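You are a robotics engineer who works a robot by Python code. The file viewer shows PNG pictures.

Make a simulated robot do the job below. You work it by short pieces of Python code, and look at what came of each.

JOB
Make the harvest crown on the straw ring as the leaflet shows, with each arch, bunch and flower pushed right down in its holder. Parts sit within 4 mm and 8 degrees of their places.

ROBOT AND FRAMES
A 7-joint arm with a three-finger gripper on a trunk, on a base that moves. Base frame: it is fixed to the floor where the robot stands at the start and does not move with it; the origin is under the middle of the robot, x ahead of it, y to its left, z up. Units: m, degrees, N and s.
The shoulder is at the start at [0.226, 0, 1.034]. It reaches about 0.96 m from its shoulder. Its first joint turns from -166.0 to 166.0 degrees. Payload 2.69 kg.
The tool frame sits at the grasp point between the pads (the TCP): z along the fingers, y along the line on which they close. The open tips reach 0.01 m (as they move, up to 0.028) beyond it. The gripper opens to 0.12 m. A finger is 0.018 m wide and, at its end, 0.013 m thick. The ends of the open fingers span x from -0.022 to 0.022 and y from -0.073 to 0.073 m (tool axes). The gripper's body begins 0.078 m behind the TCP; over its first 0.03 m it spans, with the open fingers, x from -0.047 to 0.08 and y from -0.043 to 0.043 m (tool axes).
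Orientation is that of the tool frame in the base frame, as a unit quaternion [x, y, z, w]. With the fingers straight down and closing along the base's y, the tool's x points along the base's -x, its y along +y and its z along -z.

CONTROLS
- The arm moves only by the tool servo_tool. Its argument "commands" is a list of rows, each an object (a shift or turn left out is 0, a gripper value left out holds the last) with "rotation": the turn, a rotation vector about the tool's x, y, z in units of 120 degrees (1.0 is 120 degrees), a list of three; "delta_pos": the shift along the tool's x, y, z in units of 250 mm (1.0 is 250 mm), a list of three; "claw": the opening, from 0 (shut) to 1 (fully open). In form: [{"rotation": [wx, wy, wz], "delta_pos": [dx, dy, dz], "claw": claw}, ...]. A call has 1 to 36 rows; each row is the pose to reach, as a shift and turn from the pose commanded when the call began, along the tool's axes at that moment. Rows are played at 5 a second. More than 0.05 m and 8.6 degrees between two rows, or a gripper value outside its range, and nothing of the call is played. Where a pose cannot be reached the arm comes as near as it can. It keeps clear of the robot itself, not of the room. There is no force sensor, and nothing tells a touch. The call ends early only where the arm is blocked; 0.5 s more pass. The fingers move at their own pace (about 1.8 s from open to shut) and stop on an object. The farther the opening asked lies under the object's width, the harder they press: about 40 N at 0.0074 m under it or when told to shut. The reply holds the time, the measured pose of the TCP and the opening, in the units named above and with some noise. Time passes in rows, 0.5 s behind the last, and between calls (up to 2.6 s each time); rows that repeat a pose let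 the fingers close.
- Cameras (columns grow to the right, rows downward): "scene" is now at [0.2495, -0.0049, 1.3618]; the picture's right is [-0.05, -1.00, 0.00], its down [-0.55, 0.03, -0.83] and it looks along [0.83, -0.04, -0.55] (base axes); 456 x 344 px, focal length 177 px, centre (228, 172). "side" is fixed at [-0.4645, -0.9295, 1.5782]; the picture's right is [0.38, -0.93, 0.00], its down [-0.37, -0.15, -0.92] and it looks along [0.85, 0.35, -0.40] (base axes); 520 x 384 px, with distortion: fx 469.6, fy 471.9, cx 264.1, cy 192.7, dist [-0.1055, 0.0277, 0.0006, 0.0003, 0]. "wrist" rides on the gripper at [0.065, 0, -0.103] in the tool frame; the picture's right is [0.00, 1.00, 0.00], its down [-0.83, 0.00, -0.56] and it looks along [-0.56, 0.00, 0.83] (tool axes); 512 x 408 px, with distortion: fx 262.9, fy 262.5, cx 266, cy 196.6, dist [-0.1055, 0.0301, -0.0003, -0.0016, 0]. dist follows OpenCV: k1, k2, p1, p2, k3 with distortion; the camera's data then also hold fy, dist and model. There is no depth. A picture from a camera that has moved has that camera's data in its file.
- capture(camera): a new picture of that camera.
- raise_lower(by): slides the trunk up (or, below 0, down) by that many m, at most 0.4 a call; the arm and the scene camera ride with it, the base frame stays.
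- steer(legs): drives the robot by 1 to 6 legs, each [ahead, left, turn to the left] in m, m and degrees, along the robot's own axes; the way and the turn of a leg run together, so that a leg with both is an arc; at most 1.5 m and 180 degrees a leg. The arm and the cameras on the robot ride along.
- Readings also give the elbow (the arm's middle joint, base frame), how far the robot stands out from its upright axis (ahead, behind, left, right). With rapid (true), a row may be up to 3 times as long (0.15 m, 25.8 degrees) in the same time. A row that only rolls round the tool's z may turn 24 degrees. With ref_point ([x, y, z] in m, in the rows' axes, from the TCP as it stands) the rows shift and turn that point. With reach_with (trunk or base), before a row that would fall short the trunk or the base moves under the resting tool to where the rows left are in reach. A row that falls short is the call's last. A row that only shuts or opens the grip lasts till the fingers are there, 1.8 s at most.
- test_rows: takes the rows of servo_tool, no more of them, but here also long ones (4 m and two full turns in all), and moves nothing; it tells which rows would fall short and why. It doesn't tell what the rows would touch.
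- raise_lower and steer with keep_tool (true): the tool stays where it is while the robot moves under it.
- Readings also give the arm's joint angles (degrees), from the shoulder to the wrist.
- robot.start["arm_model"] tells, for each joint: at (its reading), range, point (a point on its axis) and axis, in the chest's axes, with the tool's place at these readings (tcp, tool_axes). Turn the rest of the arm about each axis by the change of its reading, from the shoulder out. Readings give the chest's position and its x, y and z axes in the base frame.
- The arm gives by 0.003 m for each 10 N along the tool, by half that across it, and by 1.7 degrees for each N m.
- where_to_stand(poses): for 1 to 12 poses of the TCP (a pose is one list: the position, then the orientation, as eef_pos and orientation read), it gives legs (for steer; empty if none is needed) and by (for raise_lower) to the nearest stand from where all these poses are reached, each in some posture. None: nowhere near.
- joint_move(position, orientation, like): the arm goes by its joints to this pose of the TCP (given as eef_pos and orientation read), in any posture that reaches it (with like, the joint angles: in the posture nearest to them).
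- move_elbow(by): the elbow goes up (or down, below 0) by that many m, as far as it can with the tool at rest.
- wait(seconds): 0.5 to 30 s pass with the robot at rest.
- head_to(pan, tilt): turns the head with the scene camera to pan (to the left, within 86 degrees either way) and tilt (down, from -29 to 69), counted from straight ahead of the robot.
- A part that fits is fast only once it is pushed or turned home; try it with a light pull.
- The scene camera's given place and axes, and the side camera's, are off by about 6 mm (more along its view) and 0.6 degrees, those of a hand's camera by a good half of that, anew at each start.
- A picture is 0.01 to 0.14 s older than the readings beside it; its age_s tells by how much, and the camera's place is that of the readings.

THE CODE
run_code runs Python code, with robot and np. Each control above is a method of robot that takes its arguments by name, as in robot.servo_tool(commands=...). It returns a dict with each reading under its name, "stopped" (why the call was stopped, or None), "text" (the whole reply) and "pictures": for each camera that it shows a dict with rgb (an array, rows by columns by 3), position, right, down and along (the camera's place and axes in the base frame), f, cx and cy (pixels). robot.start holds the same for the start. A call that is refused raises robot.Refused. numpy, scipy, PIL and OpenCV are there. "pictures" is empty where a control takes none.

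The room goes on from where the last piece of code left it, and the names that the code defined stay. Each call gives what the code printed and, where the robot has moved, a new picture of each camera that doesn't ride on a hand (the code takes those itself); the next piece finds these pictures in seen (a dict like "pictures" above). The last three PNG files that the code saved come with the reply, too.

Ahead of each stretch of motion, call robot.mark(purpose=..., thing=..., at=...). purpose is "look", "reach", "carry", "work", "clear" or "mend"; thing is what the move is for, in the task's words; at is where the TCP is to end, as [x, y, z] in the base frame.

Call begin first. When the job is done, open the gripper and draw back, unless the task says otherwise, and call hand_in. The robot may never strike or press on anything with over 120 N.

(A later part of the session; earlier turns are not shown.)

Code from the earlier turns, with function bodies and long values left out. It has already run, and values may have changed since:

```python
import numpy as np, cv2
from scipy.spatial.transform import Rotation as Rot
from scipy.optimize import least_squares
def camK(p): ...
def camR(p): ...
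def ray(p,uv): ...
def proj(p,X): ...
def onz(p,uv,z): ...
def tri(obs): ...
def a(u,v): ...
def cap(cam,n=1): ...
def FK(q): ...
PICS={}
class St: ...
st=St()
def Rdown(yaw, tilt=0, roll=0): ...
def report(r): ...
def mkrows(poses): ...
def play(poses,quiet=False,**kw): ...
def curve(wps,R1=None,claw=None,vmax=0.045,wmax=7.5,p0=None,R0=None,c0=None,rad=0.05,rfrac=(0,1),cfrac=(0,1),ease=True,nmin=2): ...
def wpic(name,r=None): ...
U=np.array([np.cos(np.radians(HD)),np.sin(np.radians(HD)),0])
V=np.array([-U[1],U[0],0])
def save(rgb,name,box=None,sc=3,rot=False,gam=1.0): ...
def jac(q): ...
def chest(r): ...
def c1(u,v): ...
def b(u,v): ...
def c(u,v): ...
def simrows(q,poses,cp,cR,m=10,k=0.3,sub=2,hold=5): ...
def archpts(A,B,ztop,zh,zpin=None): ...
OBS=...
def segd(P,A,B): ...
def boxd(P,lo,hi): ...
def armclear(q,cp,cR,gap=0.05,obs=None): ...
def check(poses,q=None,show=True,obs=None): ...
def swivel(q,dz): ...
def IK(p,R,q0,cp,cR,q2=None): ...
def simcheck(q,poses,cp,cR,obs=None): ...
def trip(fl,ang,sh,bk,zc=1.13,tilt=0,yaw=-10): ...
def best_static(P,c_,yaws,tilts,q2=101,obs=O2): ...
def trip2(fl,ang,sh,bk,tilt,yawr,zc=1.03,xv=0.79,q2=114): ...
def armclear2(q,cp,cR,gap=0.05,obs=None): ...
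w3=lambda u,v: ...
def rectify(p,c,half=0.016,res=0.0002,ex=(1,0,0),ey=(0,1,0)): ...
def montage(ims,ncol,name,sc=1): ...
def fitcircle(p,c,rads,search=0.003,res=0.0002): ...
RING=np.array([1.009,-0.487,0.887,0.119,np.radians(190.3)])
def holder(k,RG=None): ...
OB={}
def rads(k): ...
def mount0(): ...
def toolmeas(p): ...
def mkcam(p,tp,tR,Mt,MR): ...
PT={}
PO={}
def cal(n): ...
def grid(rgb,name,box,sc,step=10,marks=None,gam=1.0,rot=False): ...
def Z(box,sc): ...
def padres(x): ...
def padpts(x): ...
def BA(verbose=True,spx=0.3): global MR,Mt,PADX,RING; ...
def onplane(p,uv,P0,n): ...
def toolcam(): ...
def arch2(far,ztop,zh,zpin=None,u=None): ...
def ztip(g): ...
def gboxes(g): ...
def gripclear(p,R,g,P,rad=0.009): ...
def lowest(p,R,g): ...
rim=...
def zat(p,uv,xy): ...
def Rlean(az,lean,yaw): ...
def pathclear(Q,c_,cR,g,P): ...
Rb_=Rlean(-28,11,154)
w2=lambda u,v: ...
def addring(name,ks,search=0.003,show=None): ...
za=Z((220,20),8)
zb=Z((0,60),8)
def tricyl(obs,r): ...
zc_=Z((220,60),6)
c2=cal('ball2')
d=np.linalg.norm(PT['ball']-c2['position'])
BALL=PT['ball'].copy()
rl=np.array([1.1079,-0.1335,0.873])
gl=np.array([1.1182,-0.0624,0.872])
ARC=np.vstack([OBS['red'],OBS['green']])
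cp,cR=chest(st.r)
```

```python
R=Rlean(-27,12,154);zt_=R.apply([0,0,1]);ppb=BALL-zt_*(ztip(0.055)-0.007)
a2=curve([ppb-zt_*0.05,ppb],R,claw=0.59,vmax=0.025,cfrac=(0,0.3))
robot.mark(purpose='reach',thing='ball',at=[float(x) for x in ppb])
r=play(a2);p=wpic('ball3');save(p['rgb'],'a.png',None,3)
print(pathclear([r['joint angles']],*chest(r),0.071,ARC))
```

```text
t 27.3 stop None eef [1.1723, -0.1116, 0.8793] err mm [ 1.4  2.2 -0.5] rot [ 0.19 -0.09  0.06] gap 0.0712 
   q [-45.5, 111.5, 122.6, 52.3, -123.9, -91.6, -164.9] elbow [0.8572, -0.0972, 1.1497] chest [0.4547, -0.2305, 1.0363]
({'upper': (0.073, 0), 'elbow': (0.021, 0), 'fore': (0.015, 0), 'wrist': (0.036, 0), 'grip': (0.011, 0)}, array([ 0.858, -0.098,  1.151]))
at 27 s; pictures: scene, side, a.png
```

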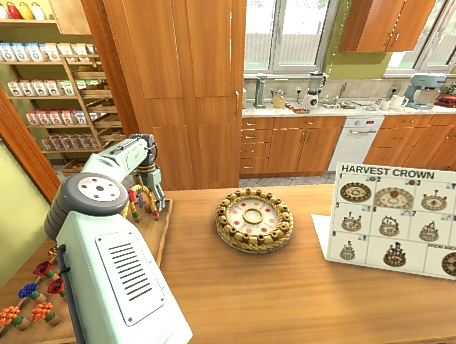

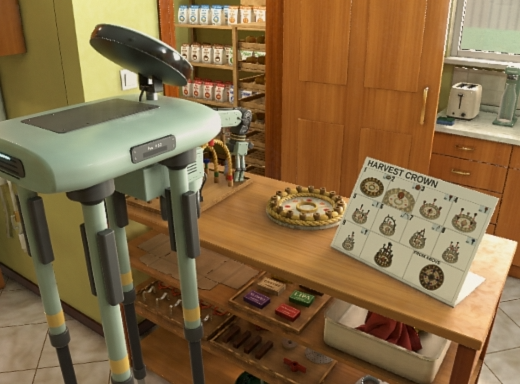

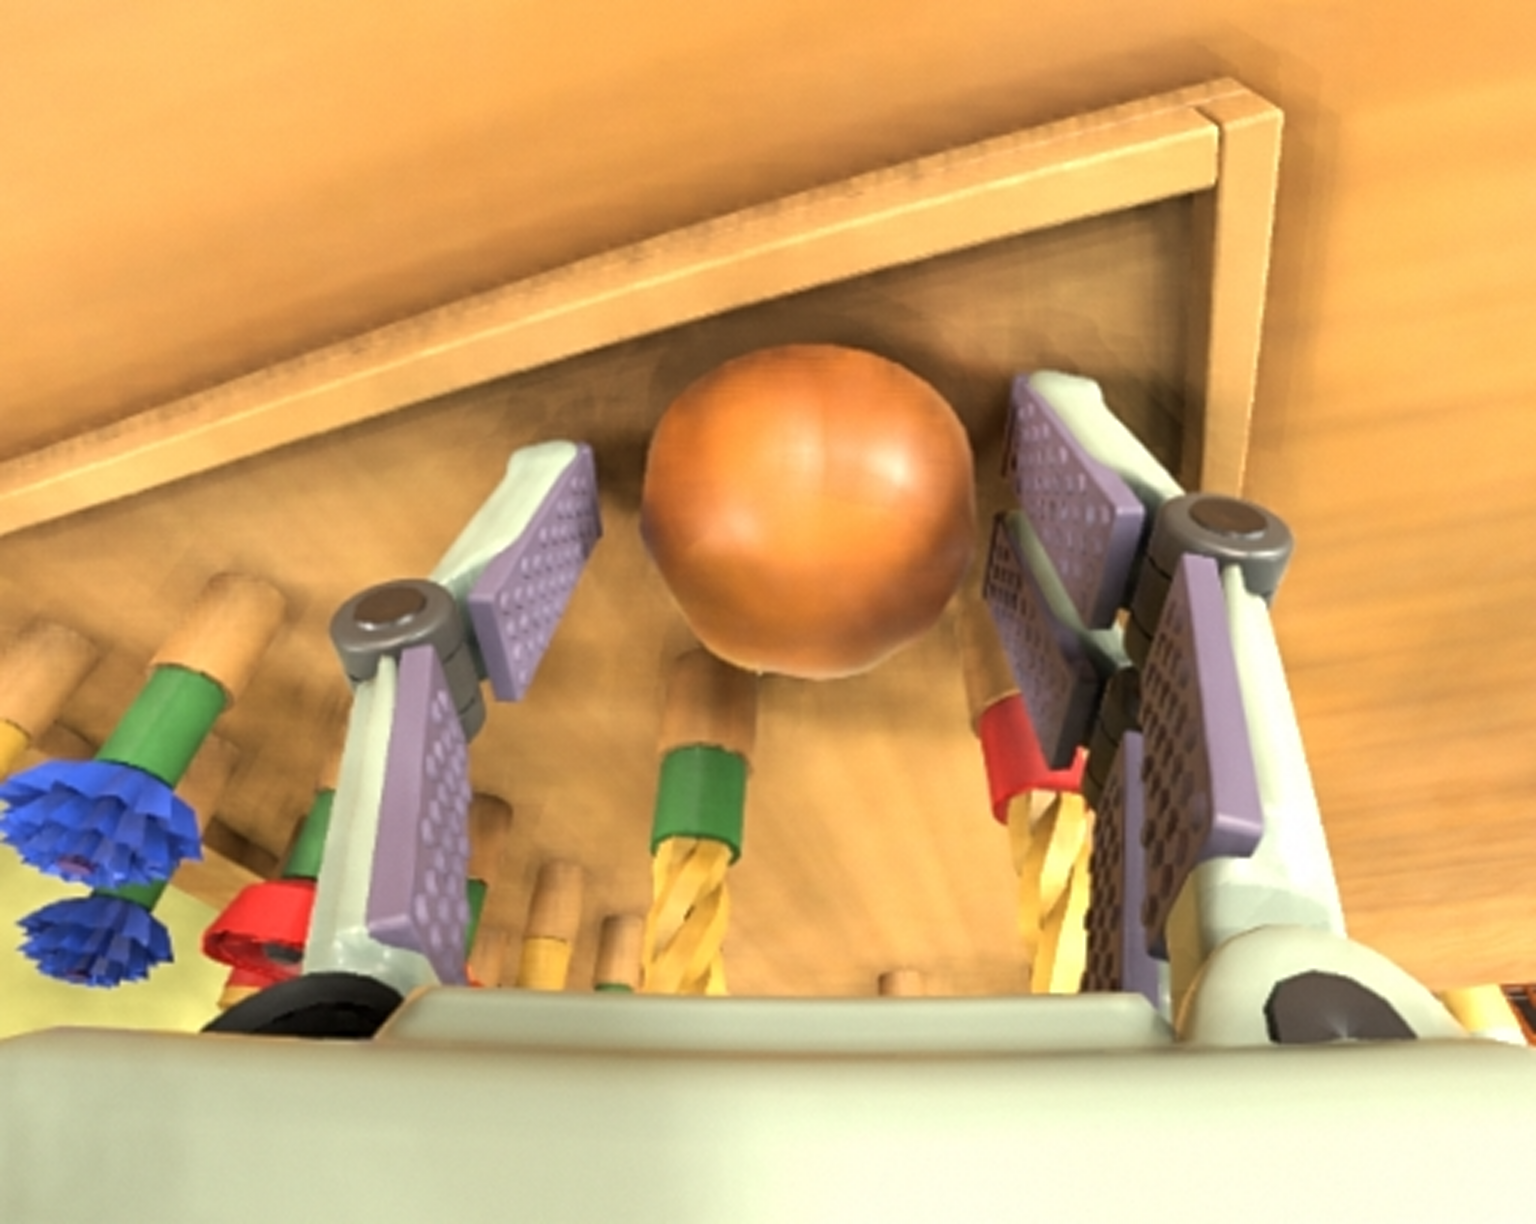

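```python
robot.mark(purpose='carry',thing='ball',at=[1.0146,-0.4878,0.89])
r=play([(st.p,st.R,0.425)]*2)
p=wpic('ball4');save(p['rgb'],'a.png',None,2)
cp,cR=chest(r)
Rp=Rot.from_euler('z',-80,degrees=True)*st.R
shift=-0.077*U+0.03*V
zt_=st.R.apply([0,0,1]);RC=np.array([RING[0],RING[1],0])
prep=RC+[0,0,0.875]-Rp.apply([0,0,1])*0.10
a3=curve([st.p-zt_*0.10,[1.17,-0.26,0.985],prep-shift],Rp,rad=0.07,rfrac=(0.35,1),vmax=0.04)
Q=simrows(r['joint angles'],a3,cp,cR,m=8,k=1);print(len(a3),Q[-1].round(0),Q[:,6].min(),pathclear(Q,cp,cR,0.056,ARC))
sweep=[pathclear([Q[-1]],cp+t*shift,cR,0.056,ARC)[0] for t in np.linspace(0,1,5)];print({k:min(s_[k][0] for s_ in sweep) for k in sweep[0]})
print(robot.test_rows(commands=mkrows(a3))['text'])
```

```text
t 28.6 stop None eef [1.1727, -0.1121, 0.88] err mm [1.8 1.7 0.2] rot [ 0.19 -0.09  0.06] gap 0.0572 
   q [-45.5, 111.5, 122.6, 52.3, -123.9, -91.6, -164.9] elbow [0.8587, -0.0973, 1.1503] chest [0.4547, -0.2305, 1.0363]
18 [ -13.  115.  100.   67. -109. -100. -138.] -170.03643074391195 ({'upper': (0.075, 0), 'elbow': (0.021, 1), 'fore': (0.026, 0), 'wrist': (0.043, 0), 'grip': (0.016, 0)}, array([ 0.881, -0.289,  1.182]))
{'upper': 0.132, 'elbow': 0.117, 'fore': 0.15, 'wrist': 0.352, 'grip': 0.341}
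every row is in reach
at 29 s; pictures: scene, side, a.png
```

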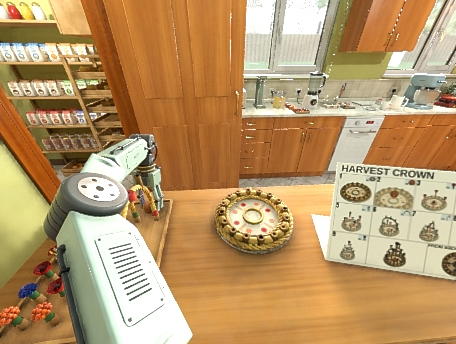

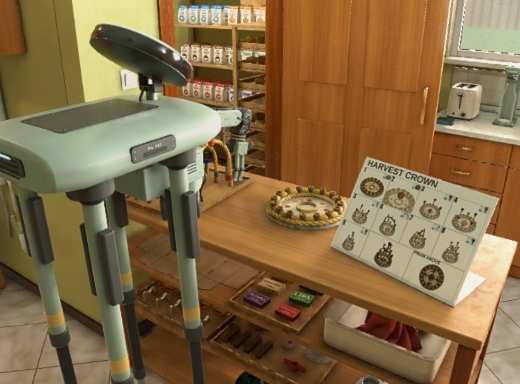

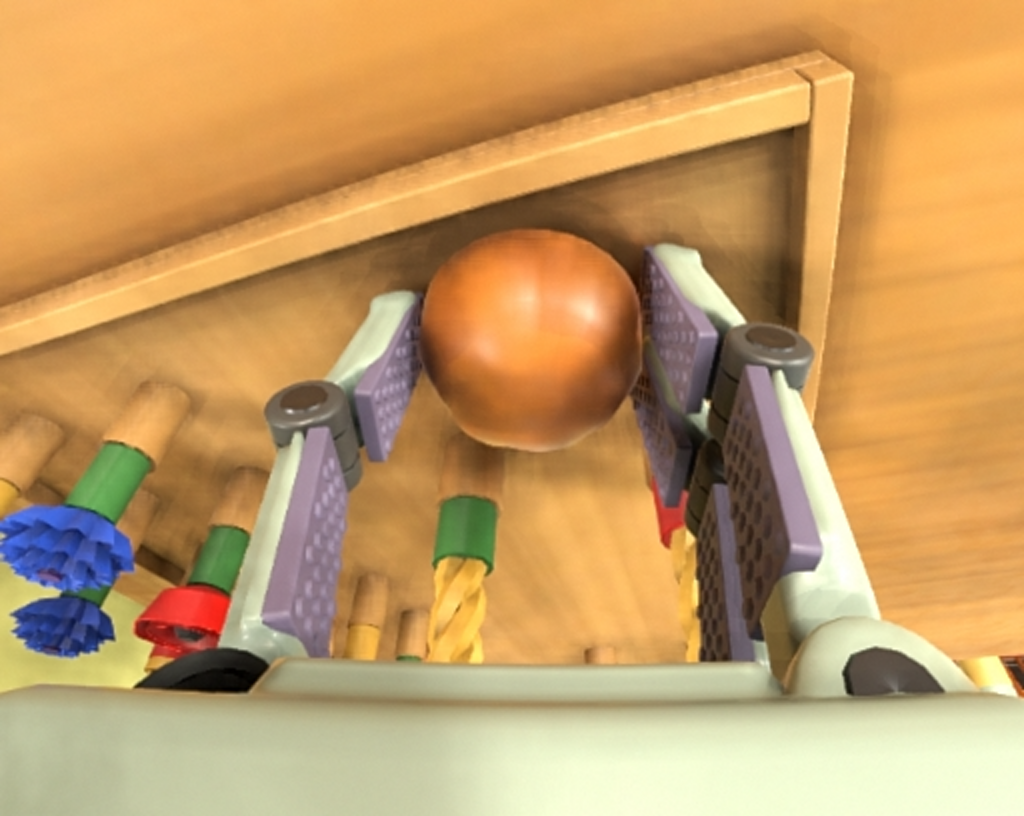

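```python
a3=curve([st.p-zt_*0.10,[1.17,-0.26,0.985],prep-shift],Rp,rad=0.07,rfrac=(0.22,1),vmax=0.04)
r=play(a3);p=wpic('carry1');save(p['rgb'],'b.png',None,2)
if r['finger_gap']>0.054 and not r['stopped']:
    r=robot.steer(legs=[[-0.077,0.03,0]]);st.r=r;st.p=np.array(r['eef_pos']);report(r);print(r['robot x, y, heading'],prep)
    p=wpic('ring3');save(p['rgb'],'a.png',None,3)
```

```text
t 32.1 stop None eef [1.0766, -0.5536, 0.974] err mm [-0.2  0.7  1.2] rot [-0.02 -0.11  0.37] gap 0.0572 
   q [-13.5, 114.5, 99.6, 67.0, -108.1, -100.1, -138.7] elbow [0.8832, -0.289, 1.1815] chest [0.4546, -0.2305, 1.0358]
t 33.4 stop None eef [1.0096, -0.5091, 0.9731] err mm [0. 0. 0.] rot [-0.08  0.05 -0.26] gap 0.0572 
   q [-13.6, 114.5, 99.5, 67.2, -108.0, -100.0, -138.3] elbow [0.8184, -0.2407, 1.1795] chest [0.3883, -0.1847, 1.0352]
[0.2644, -0.1516, -13.6] [ 1.0085 -0.5077  0.9728]
at 33 s; pictures: scene, side, b.png, a.png
```

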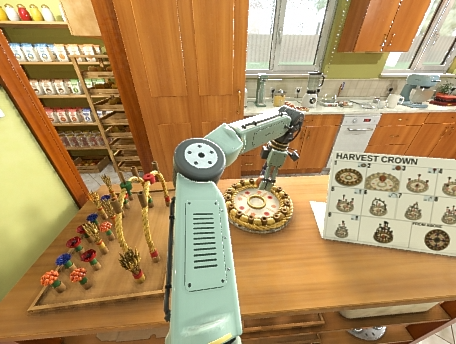

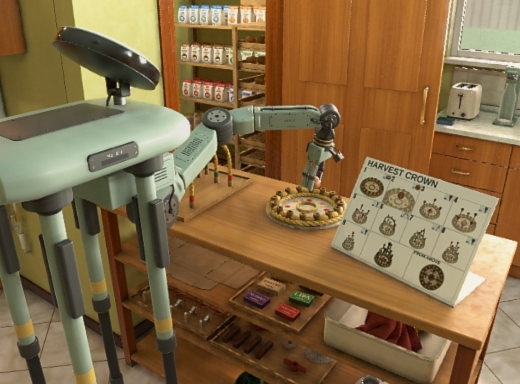

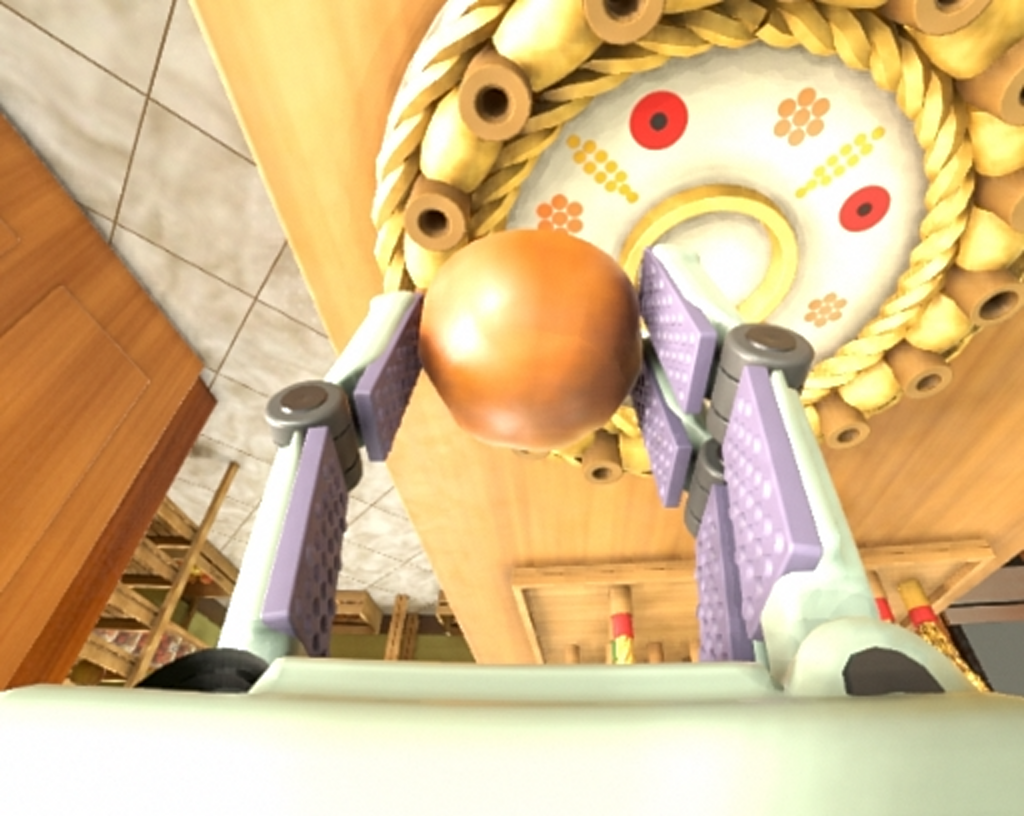

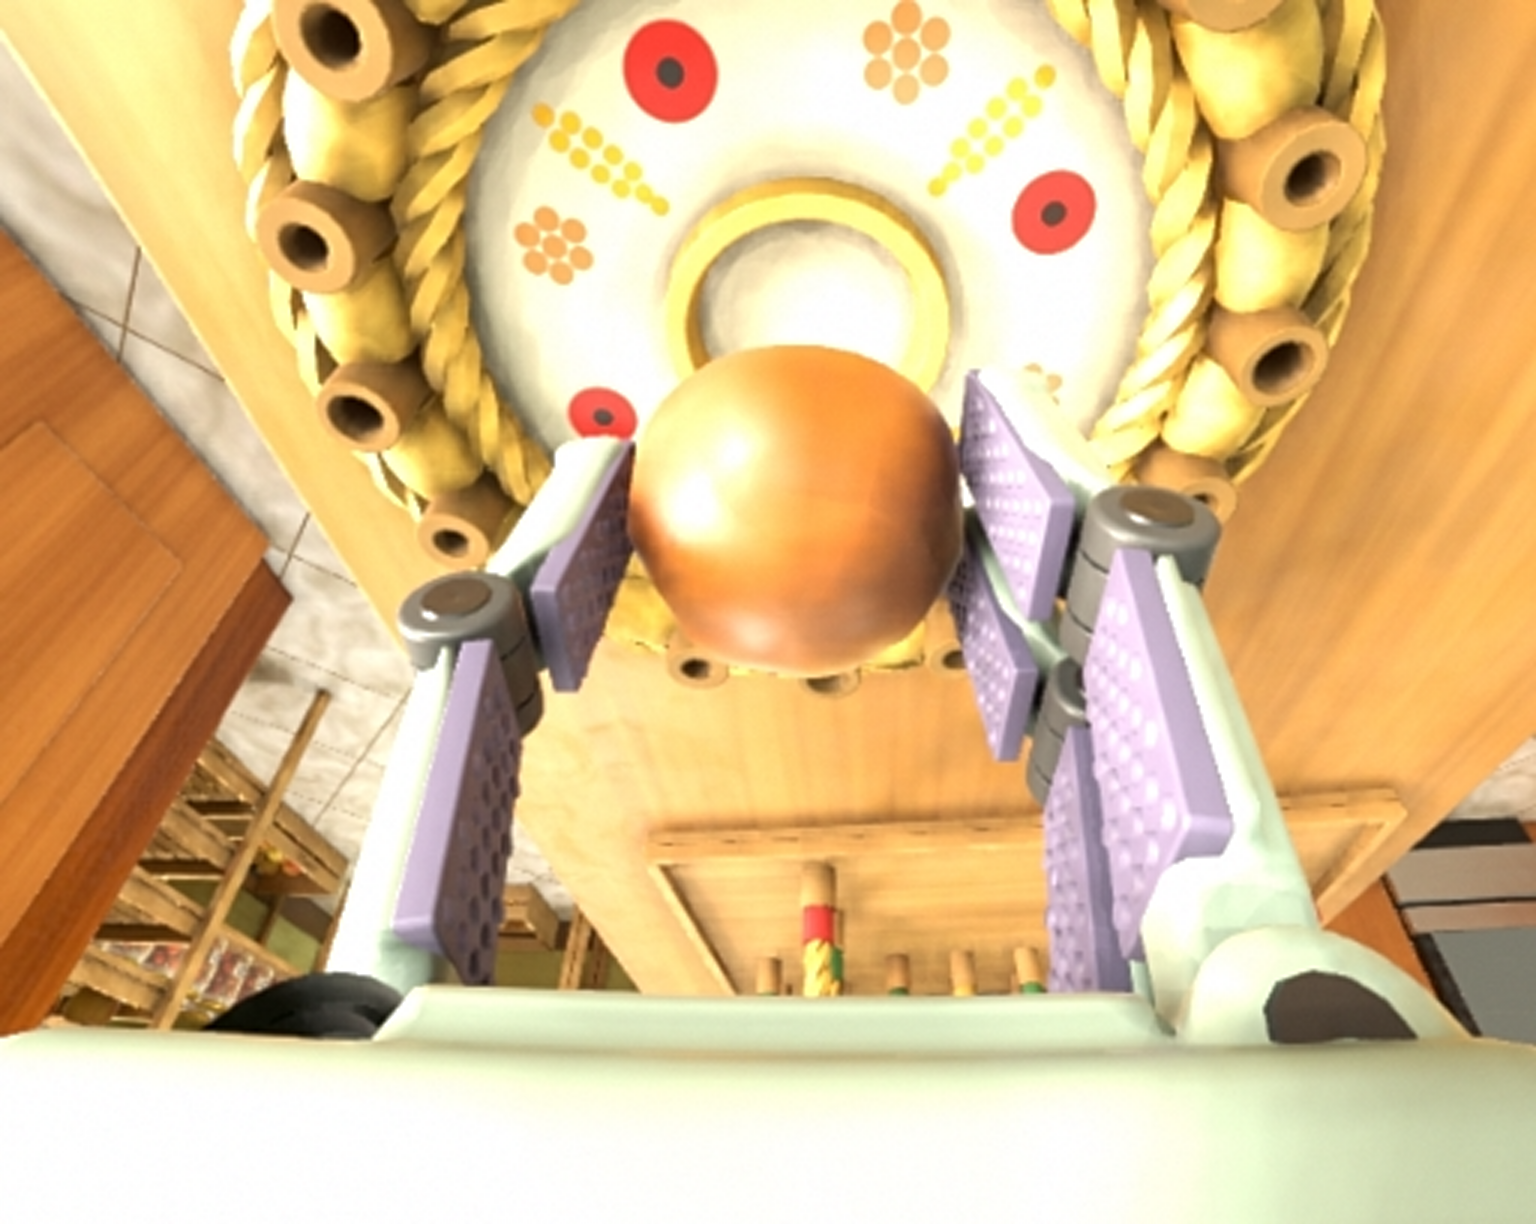

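```python
S3=seen['scene'];D3=seen['side']
addring('ring3',[0,1,8,9,10,11,6],show='a.png');addring('carry1',[10,11,1,2,3,6],show='b.png')
def darkc(p,uv,r=4):
    a_=np.asarray(p['rgb']).astype(float)[...,0];u,v=uv
    for it in range(4):
        U_,V_=np.meshgrid(np.arange(int(u)-8,int(u)+9),np.arange(int(v)-8,int(v)+9));w=(np.hypot(U_-u,V_-v)<r)*np.clip(190-a_[V_,U_],0,None)
        u,v=(w*U_).sum()/w.sum(),(w*V_).sum()/w.sum()
    return (u,v)
for n,k,uv,r_ in [('ring1',0,w3(817,455),4),('ring1',4,w3(1021,565),4),('ring1',8,w3(891,716),4),('ring1',12,w3(704,634),4),('ring2',4,w3(950,233),5),('ring2',8,w3(642,327),5),('ring3',12,w3(670,71),7),('ring3',0,w3(1053,212),6),('ring3',8,w3(602,416),5),('pass1',8,w2(925,112),6),('pass1',4,w2(814,298),5),('pass1',0,w2(962,323),4),('carry1',12,w2(659,121),6),('carry1',0,w2(865,208),6)]:
    PO[(n,'dot%d'%k)]=darkc(PICS[n],uv,r_);PT.setdefault('dot%d'%k,onz(cal(n),uv,0.85))
PO[('ball3','trayBRin')]=w3(1217,185);PO[('ball3','trayBRbot')]=w3(1228,76)
det=BA();print(PT)
c3=cal('ring3');zp=np.mean([PT['dot%d'%k][2] for k in (0,4,8,12)])
for z in (zp+0.005,zp+0.008,zp+0.012): print(z,[np.linalg.norm((onz(c3,w3(*u),z)-holder(range(16)).mean(0))[:2]).round(4) for u in [(686,315),(806,222),(922,315),(668,305),(806,192),(948,310)]])
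tc=toolcam()
e=[ray(tc,w3(*u)) for u in [(631,510),(963,510),(797,345),(797,672)]];v=np.sum(e,0);v/=np.linalg.norm(v);ang=np.arccos(e[0]@e[1]);print('ball in tool',tc['position']+v*0.0285/np.sin(ang/2))
T3=cal('ball3')['tool'];print(T3[1].inv().apply(PT['ball']-T3[0]),T3[0])
```

```text
0 [-1.3  1.3] 6.5; 1 [-1.3  1.9] 6.0; 8 [0.1 1.2] 6.8; 9 [0.  1.1] 7.4; 10 [-0.1  0.8] 8.6; 11 [0.1 0.9] 8.4; 6 [0.5 1.2] 5.4; 
10 [0.3 1.3] 7.8; 11 [0.2 1.5] 7.9; 1 [-1.2  2.3] 5.8; 2 [-1.5  2.5] 5.1; 3 [-1.1  2.5] 5.1; 6 [0.  2.5] 5.1; 
ball1 rms 0.61 true-cmd mm [-0.3  0.1  1.1] deg [0.09 0.14 0.27]
ball2 rms 0.78 true-cmd mm [-0.8  1.2 -0.4] deg [-0.11 -0.12  0.17]
ball3 rms 0.28 true-cmd mm [ 0.8  2.2 -0.2] deg [ 0.16 -0.05  0.1 ]
carry1 rms 0.53 true-cmd mm [-0.5  0.8  0.3] deg [-0.1  -0.14  0.27]
pass1 rms 0.30 true-cmd mm [-0.5  0.9  0.1] deg [-0.23 -0.16  0.15]
ring1 rms 0.26 true-cmd mm [ 1.  -1.1  1.8] deg [-0.09  0.14  0.05]
ring1b rms 0.39 true-cmd mm [-0.2 -1.2  1.8] deg [0.05 0.02 0.15]
ring2 rms 0.64 true-cmd mm [ 0.7 -0.6  2.3] deg [-0.21 -0.01 -0.02]
ring3 rms 0.70 true-cmd mm [-0.5  0.2 -0.4] deg [-0.14 -0.1  -0.28]
mount [-0.99  1.29  1.99 -0.43 -0.44 -0.18] +- [0.4  0.24 0.8  0.07 0.09 0.07] pad [  8.7   8.6   9.6 -36.2  60.2  62.   13.1] rms 0.48
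ring [ 1.0145 -0.4876  0.8856  0.12  ] 190.55 +- [0.36 0.4  0.82 0.25 0.16]
{'trayBRin': array([ 1.192 , -0.1834,  0.8561]), 'trayBRbot': array([ 1.1986, -0.1921,  0.8394]), 'ball': array([ 1.1673, -0.1116,  0.8608]), 'dot0': array([ 0.9444, -0.5004,  0.851 ]), 'dot4': array([ 1.0013, -0.4175,  0.8509]), 'dot8': array([ 1.084 , -0.4744,  0.8511]), 'dot12': array([ 1.0273, -0.5573,  0.851 ])}
0.8560039657602225 [np.float64(0.0332), np.float64(0.0301), np.float64(0.0321), np.float64(0.0383), np.float64(0.0375), np.float64(0.0392)]
0.8590039657602225 [np.float64(0.0329), np.float64(0.0312), np.float64(0.0319), np.float64(0.038), np.float64(0.0385), np.float64(0.039)]
0.8630039657602225 [np.float64(0.0327), np.float64(0.0327), np.float64(0.0318), np.float64(0.0378), np.float64(0.0399), np.float64(0.0387)]
ball in tool [-0.0013 -0.      0.021 ]
[0.0001 0.0021 0.0192] [ 1.1716 -0.1115  0.8796]
at 33 s; pictures: a.png, b.png
```

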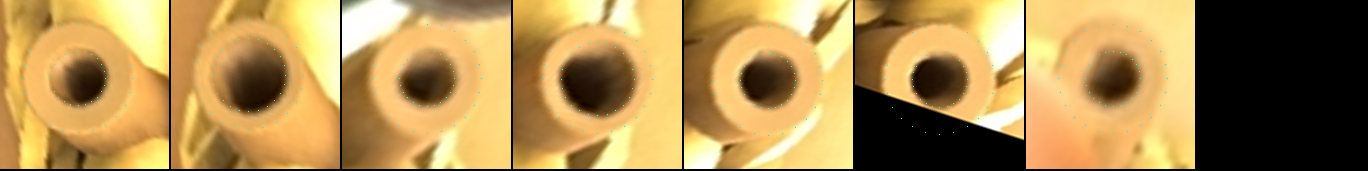

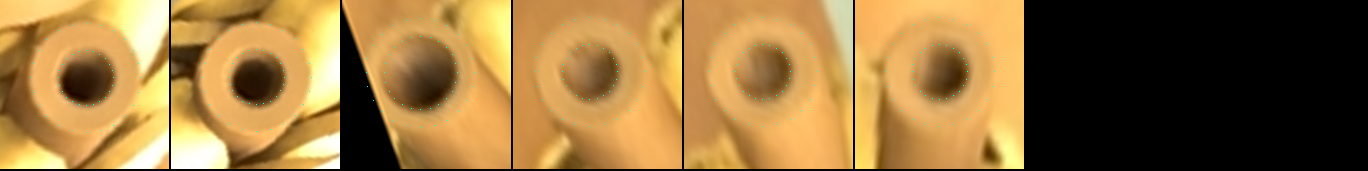

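```python
T=cal('ring3')['tool'];st.p=T[0].copy();st.R=T[1]
RC=np.array([RING[0],RING[1],0])
off=Rp.apply([-0.0007,0,0.020]);tgt=RC-off;tgt[2]=0.8925
robot.mark(purpose='carry',thing='ball',at=[float(x) for x in tgt])
a4=curve([tgt+[0,0,0.025],tgt],Rp,vmax=0.02,rad=0.02);check(a4)
r=play(a4);p=wpic('ring4');save(p['rgb'],'a.png',None,3)
c4=cal('ring4');print('centre px',proj(c4,RC+[0,0,0.8725])*3+1)
```

```text
rows 6 q end [ -17.  109.  103.   74. -105.  -93. -141.] elbow [ 0.829 -0.221  1.148] {'red': (0.079, 'elbow', 7), 'green': (0.148, 'elbow', 7), 'leaf': (0.089, 'cam', 0), 'fl': (0.16, 'elbow', 7)} q2 max 114 q4 min 68 q6 min -99
t 34.9 stop None eef [1.0115, -0.4909, 0.8926] err mm [-1.6  1.4  0.1] rot [-0.14  0.14 -0.25] gap 0.0572 
   q [-17.4, 109.2, 102.1, 74.3, -104.2, -93.3, -141.2] elbow [0.8301, -0.2166, 1.1473] chest [0.388, -0.1845, 1.0355]
centre px [790.1107 502.7729]
at 35 s; pictures: scene, side, a.png
```

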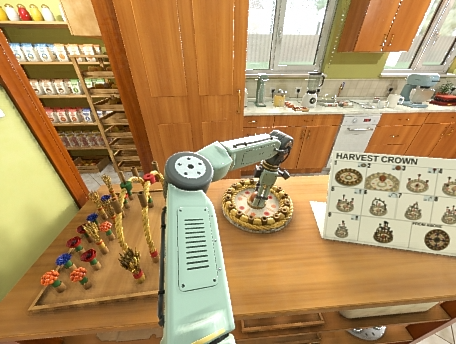

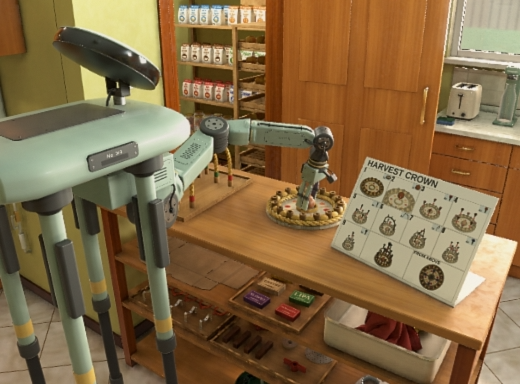

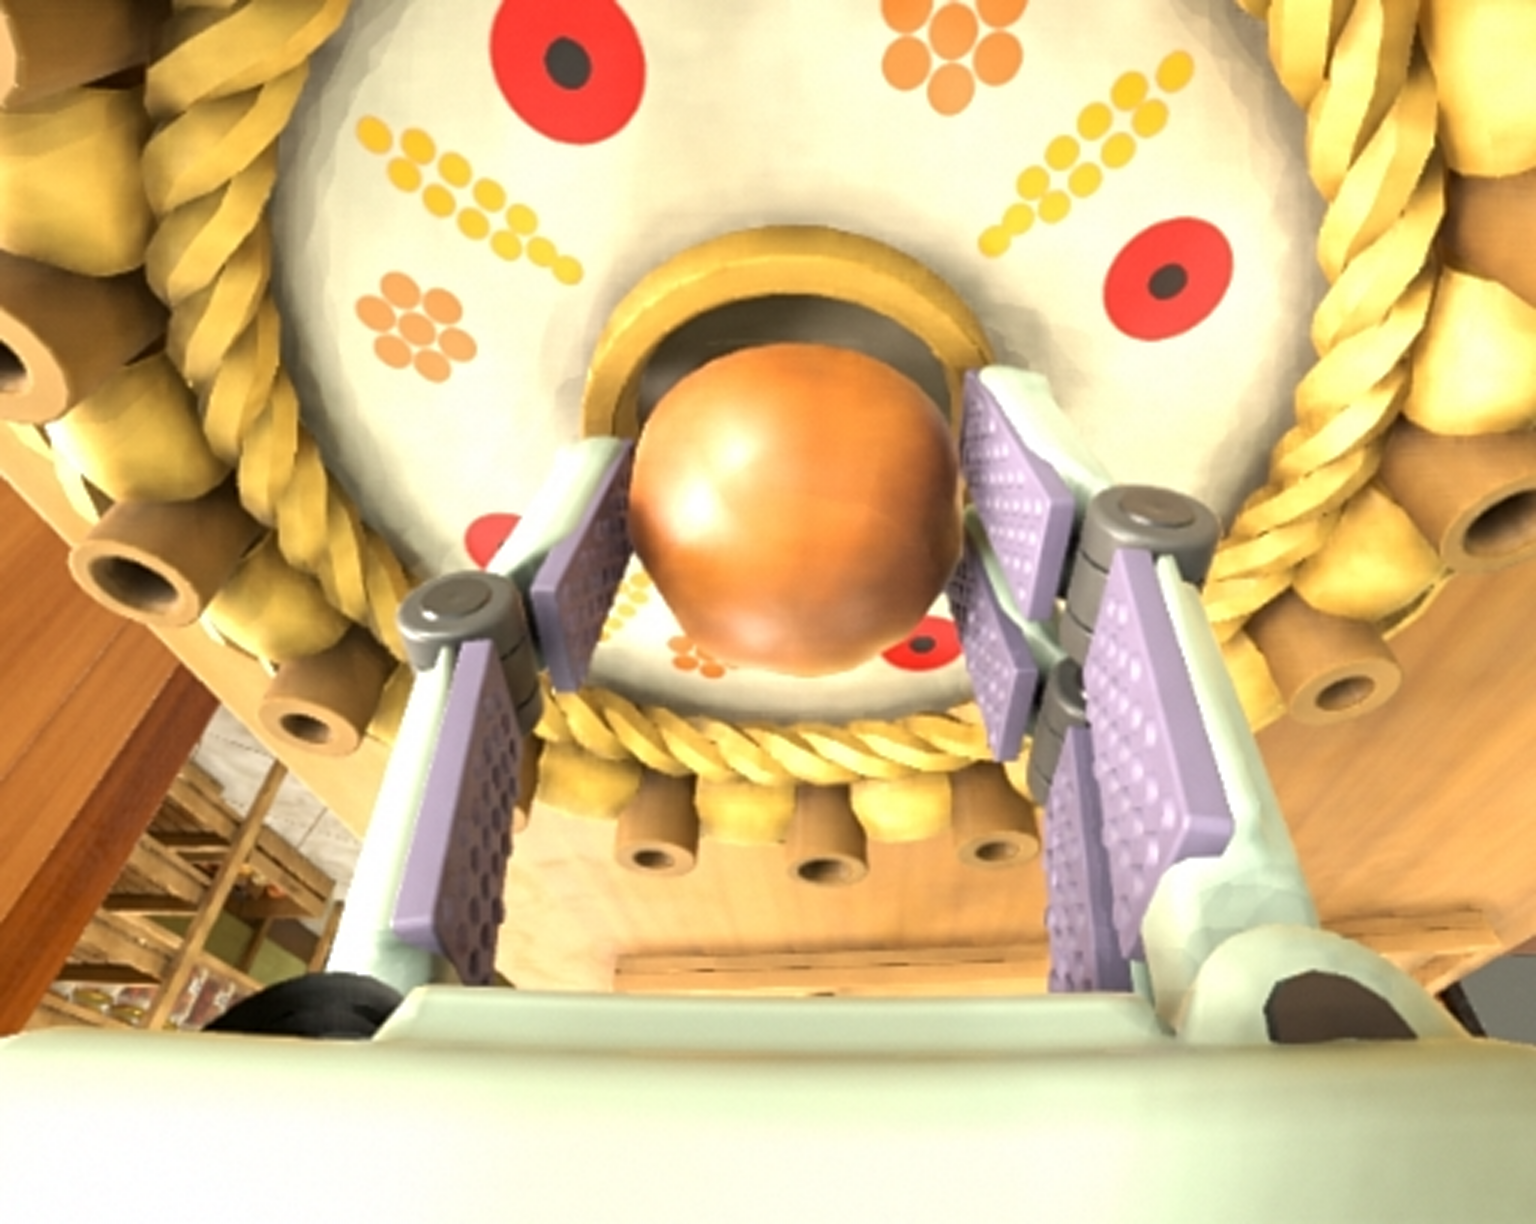

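```python
addring('ring4',[2,4,5,6,8,9])
for k,uv,r_ in [(12,w3(567,63),10),(0,w3(1167,282),8),(4,w3(922,644),5)]:
    a_=np.asarray(PICS['ring4']['rgb']).astype(float)[...,0];u,v=uv
    for it in range(4):
        U_,V_=np.meshgrid(np.arange(int(u)-12,int(u)+13),np.arange(int(v)-12,int(v)+13));w=(np.hypot(U_-u,V_-v)<r_)*np.clip(190-a_[V_,U_],0,None);u,v=(w*U_).sum()/w.sum(),(w*V_).sum()/w.sum()
    PO[('ring4','dot%d'%k)]=(u,v)
det=BA(False);T=cal('ring4')['tool'];print('true-cmd',(T[0]-st.p)*1000,np.degrees((T[1]*st.R.inv()).as_rotvec()),np.sqrt(np.mean(det['ring4']**2)))
c4=cal('ring4');bc=onz(c4,w3(797,510),0.872);RC=np.array([RING[0],RING[1],0]);print('ball-centre',(bc-RC)[:2]*1000)
```

```text
2 [-0.2  0.3] 5.5; 4 [-0.1 -0. ] 4.9; 5 [-0.1 -0.4] 5.0; 6 [-0.3 -0. ] 5.9; 8 [-0.6 -0.4] 6.7; 9 [-0.6 -0.5] 8.2; 
mount [-0.98  1.33  1.96 -0.43 -0.45 -0.19] +- [0.38 0.23 0.79 0.06 0.08 0.06] pad [  8.7   8.6   9.7 -36.2  60.2  62.   13.1] rms 0.49
ring [ 1.0145 -0.4877  0.8856  0.12  ] 190.54 +- [0.33 0.39 0.79 0.25 0.15]
true-cmd [-0.9039  1.0482  0.6062] [-0.1662  0.0263 -0.2421] 0.3883644947642318
ball-centre [-0.3926  2.4277]
at 35 s; pictures: none, as the robot has not moved
```

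```python
t2=st.p+np.array([0.0004,-0.0022,-0.0015])
r=play([(t2,st.R,0.425),(t2,st.R,0.425)],quiet=True)
robot.mark(purpose='clear',thing='ball',at=[float(x) for x in t2])
r=play([(t2,st.R,0.50),(t2,st.R,0.58)])
p=wpic('ring5');save(p['rgb'],'a.png',None,3)
```

```text
t 36.2 stop None eef [1.0126, -0.4944, 0.8922] err mm [-0.9  0.1  1.2] rot [ 0.04  0.27 -0.16] gap 0.0694 
   q [-16.9, 108.7, 102.2, 73.6, -104.0, -93.4, -141.2] elbow [0.8298, -0.2215, 1.1461] chest [0.3893, -0.1841, 1.0357]
at 36 s; pictures: scene, side, a.png
```

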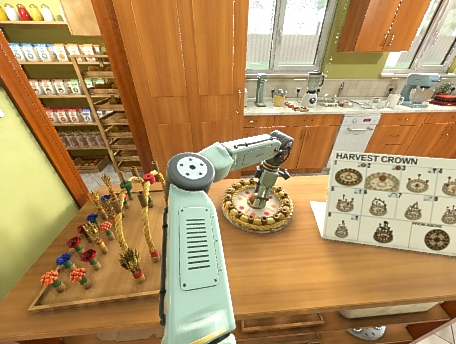

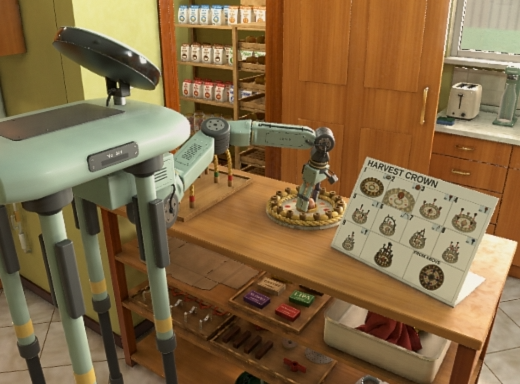

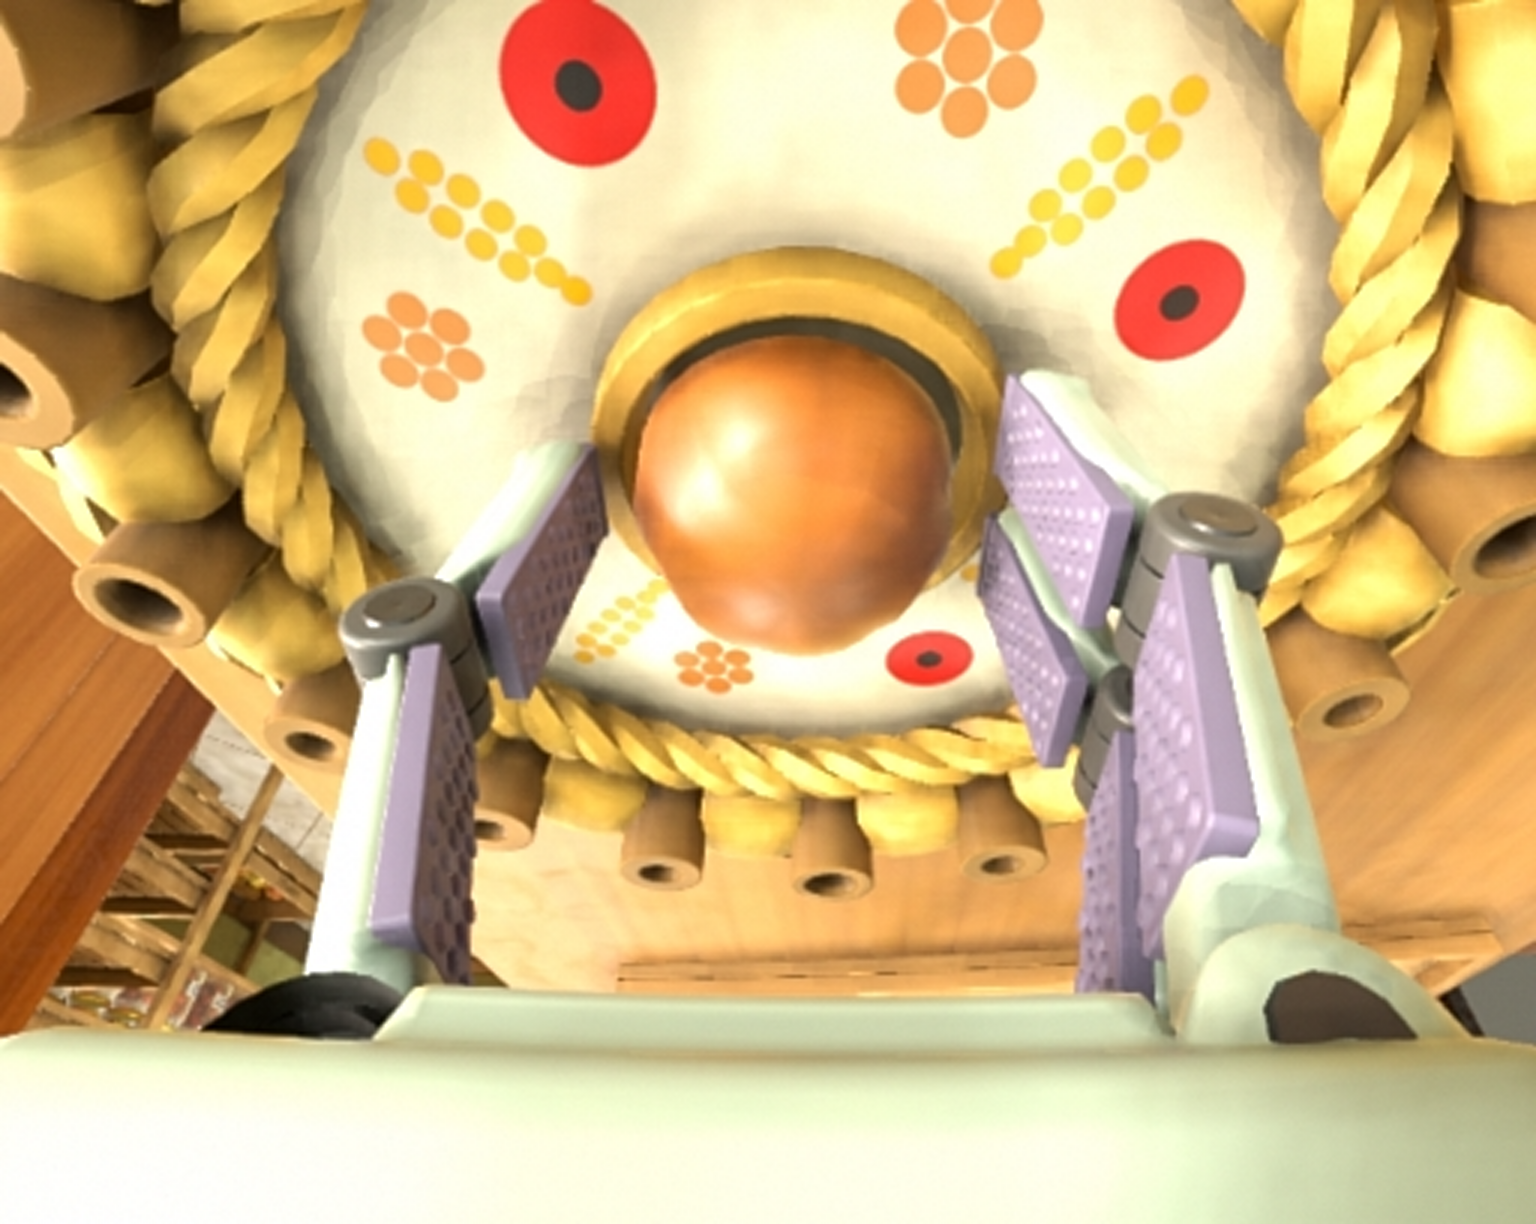

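```python
def darkc(p,uv,r_):
    a_=np.asarray(p['rgb']).astype(float)[...,0];u,v=uv
    for it in range(4):
        U_,V_=np.meshgrid(np.arange(int(u)-12,int(u)+13),np.arange(int(v)-12,int(v)+13));w=(np.hypot(U_-u,V_-v)<r_)*np.clip(190-a_[V_,U_],0,None);u,v=(w*U_).sum()/w.sum(),(w*V_).sum()/w.sum()
    return (u,v)
addring('ring5',[2,4,5,6,9])
for k,uv,r_ in [(12,w3(577,86),10),(0,w3(1179,301),8),(4,w3(929,659),5)]: PO[('ring5','dot%d'%k)]=darkc(PICS['ring5'],uv,r_)
det=BA(False);c5=cal('ring5');T=c5['tool'];print('true-cmd',(T[0]-st.p)*1000)
e=[ray(c5,w3(*u)) for u in [(635,495),(953,495),(794,335),(794,655)]];v=np.sum(e,0);v/=np.linalg.norm(v);ang=np.arccos(e[0]@e[1])
for rr in (0.0275,0.0285): print('ball-centre',c5['position']+v*rr/np.sin(ang/2)-RC)
print(onz(c5,w3(794,495),0.869)-RC,onz(c5,w3(794,495),0.872)-RC)
grid(S3['rgb'],'a.png',(30,160,180,315),8)
grid(PICS['ball2']['rgb'],'b.png',(10,110,270,335),5,rot=True)
grid(PICS['ball1']['rgb'],'c.png',(235,180,345,300),10,rot=True)
```

```text
2 [-1.4  3.1] 5.0; 4 [-0.1  3.6] 4.8; 5 [0.7 3.4] 5.2; 6 [1.3 3.2] 5.5; 9 [1.6 1.2] 7.6; 
mount [-0.99  1.37  1.98 -0.43 -0.46 -0.19] +- [0.38 0.23 0.79 0.06 0.08 0.06] pad [  8.7   8.6   9.6 -36.2  60.2  62.   13.1] rms 0.49
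ring [ 1.0144 -0.4876  0.8858  0.12  ] 190.53 +- [0.31 0.39 0.78 0.24 0.15]
true-cmd [-0.1646  0.8492 -0.8628]
ball-centre [ 0.0007 -0.0019  0.8675]
ball-centre [0.0016 0.0012 0.8636]
[ 0.0002 -0.0033  0.869 ] [-0.0005 -0.0056  0.872 ]
at 36 s; pictures: a.png, b.png, c.png
```

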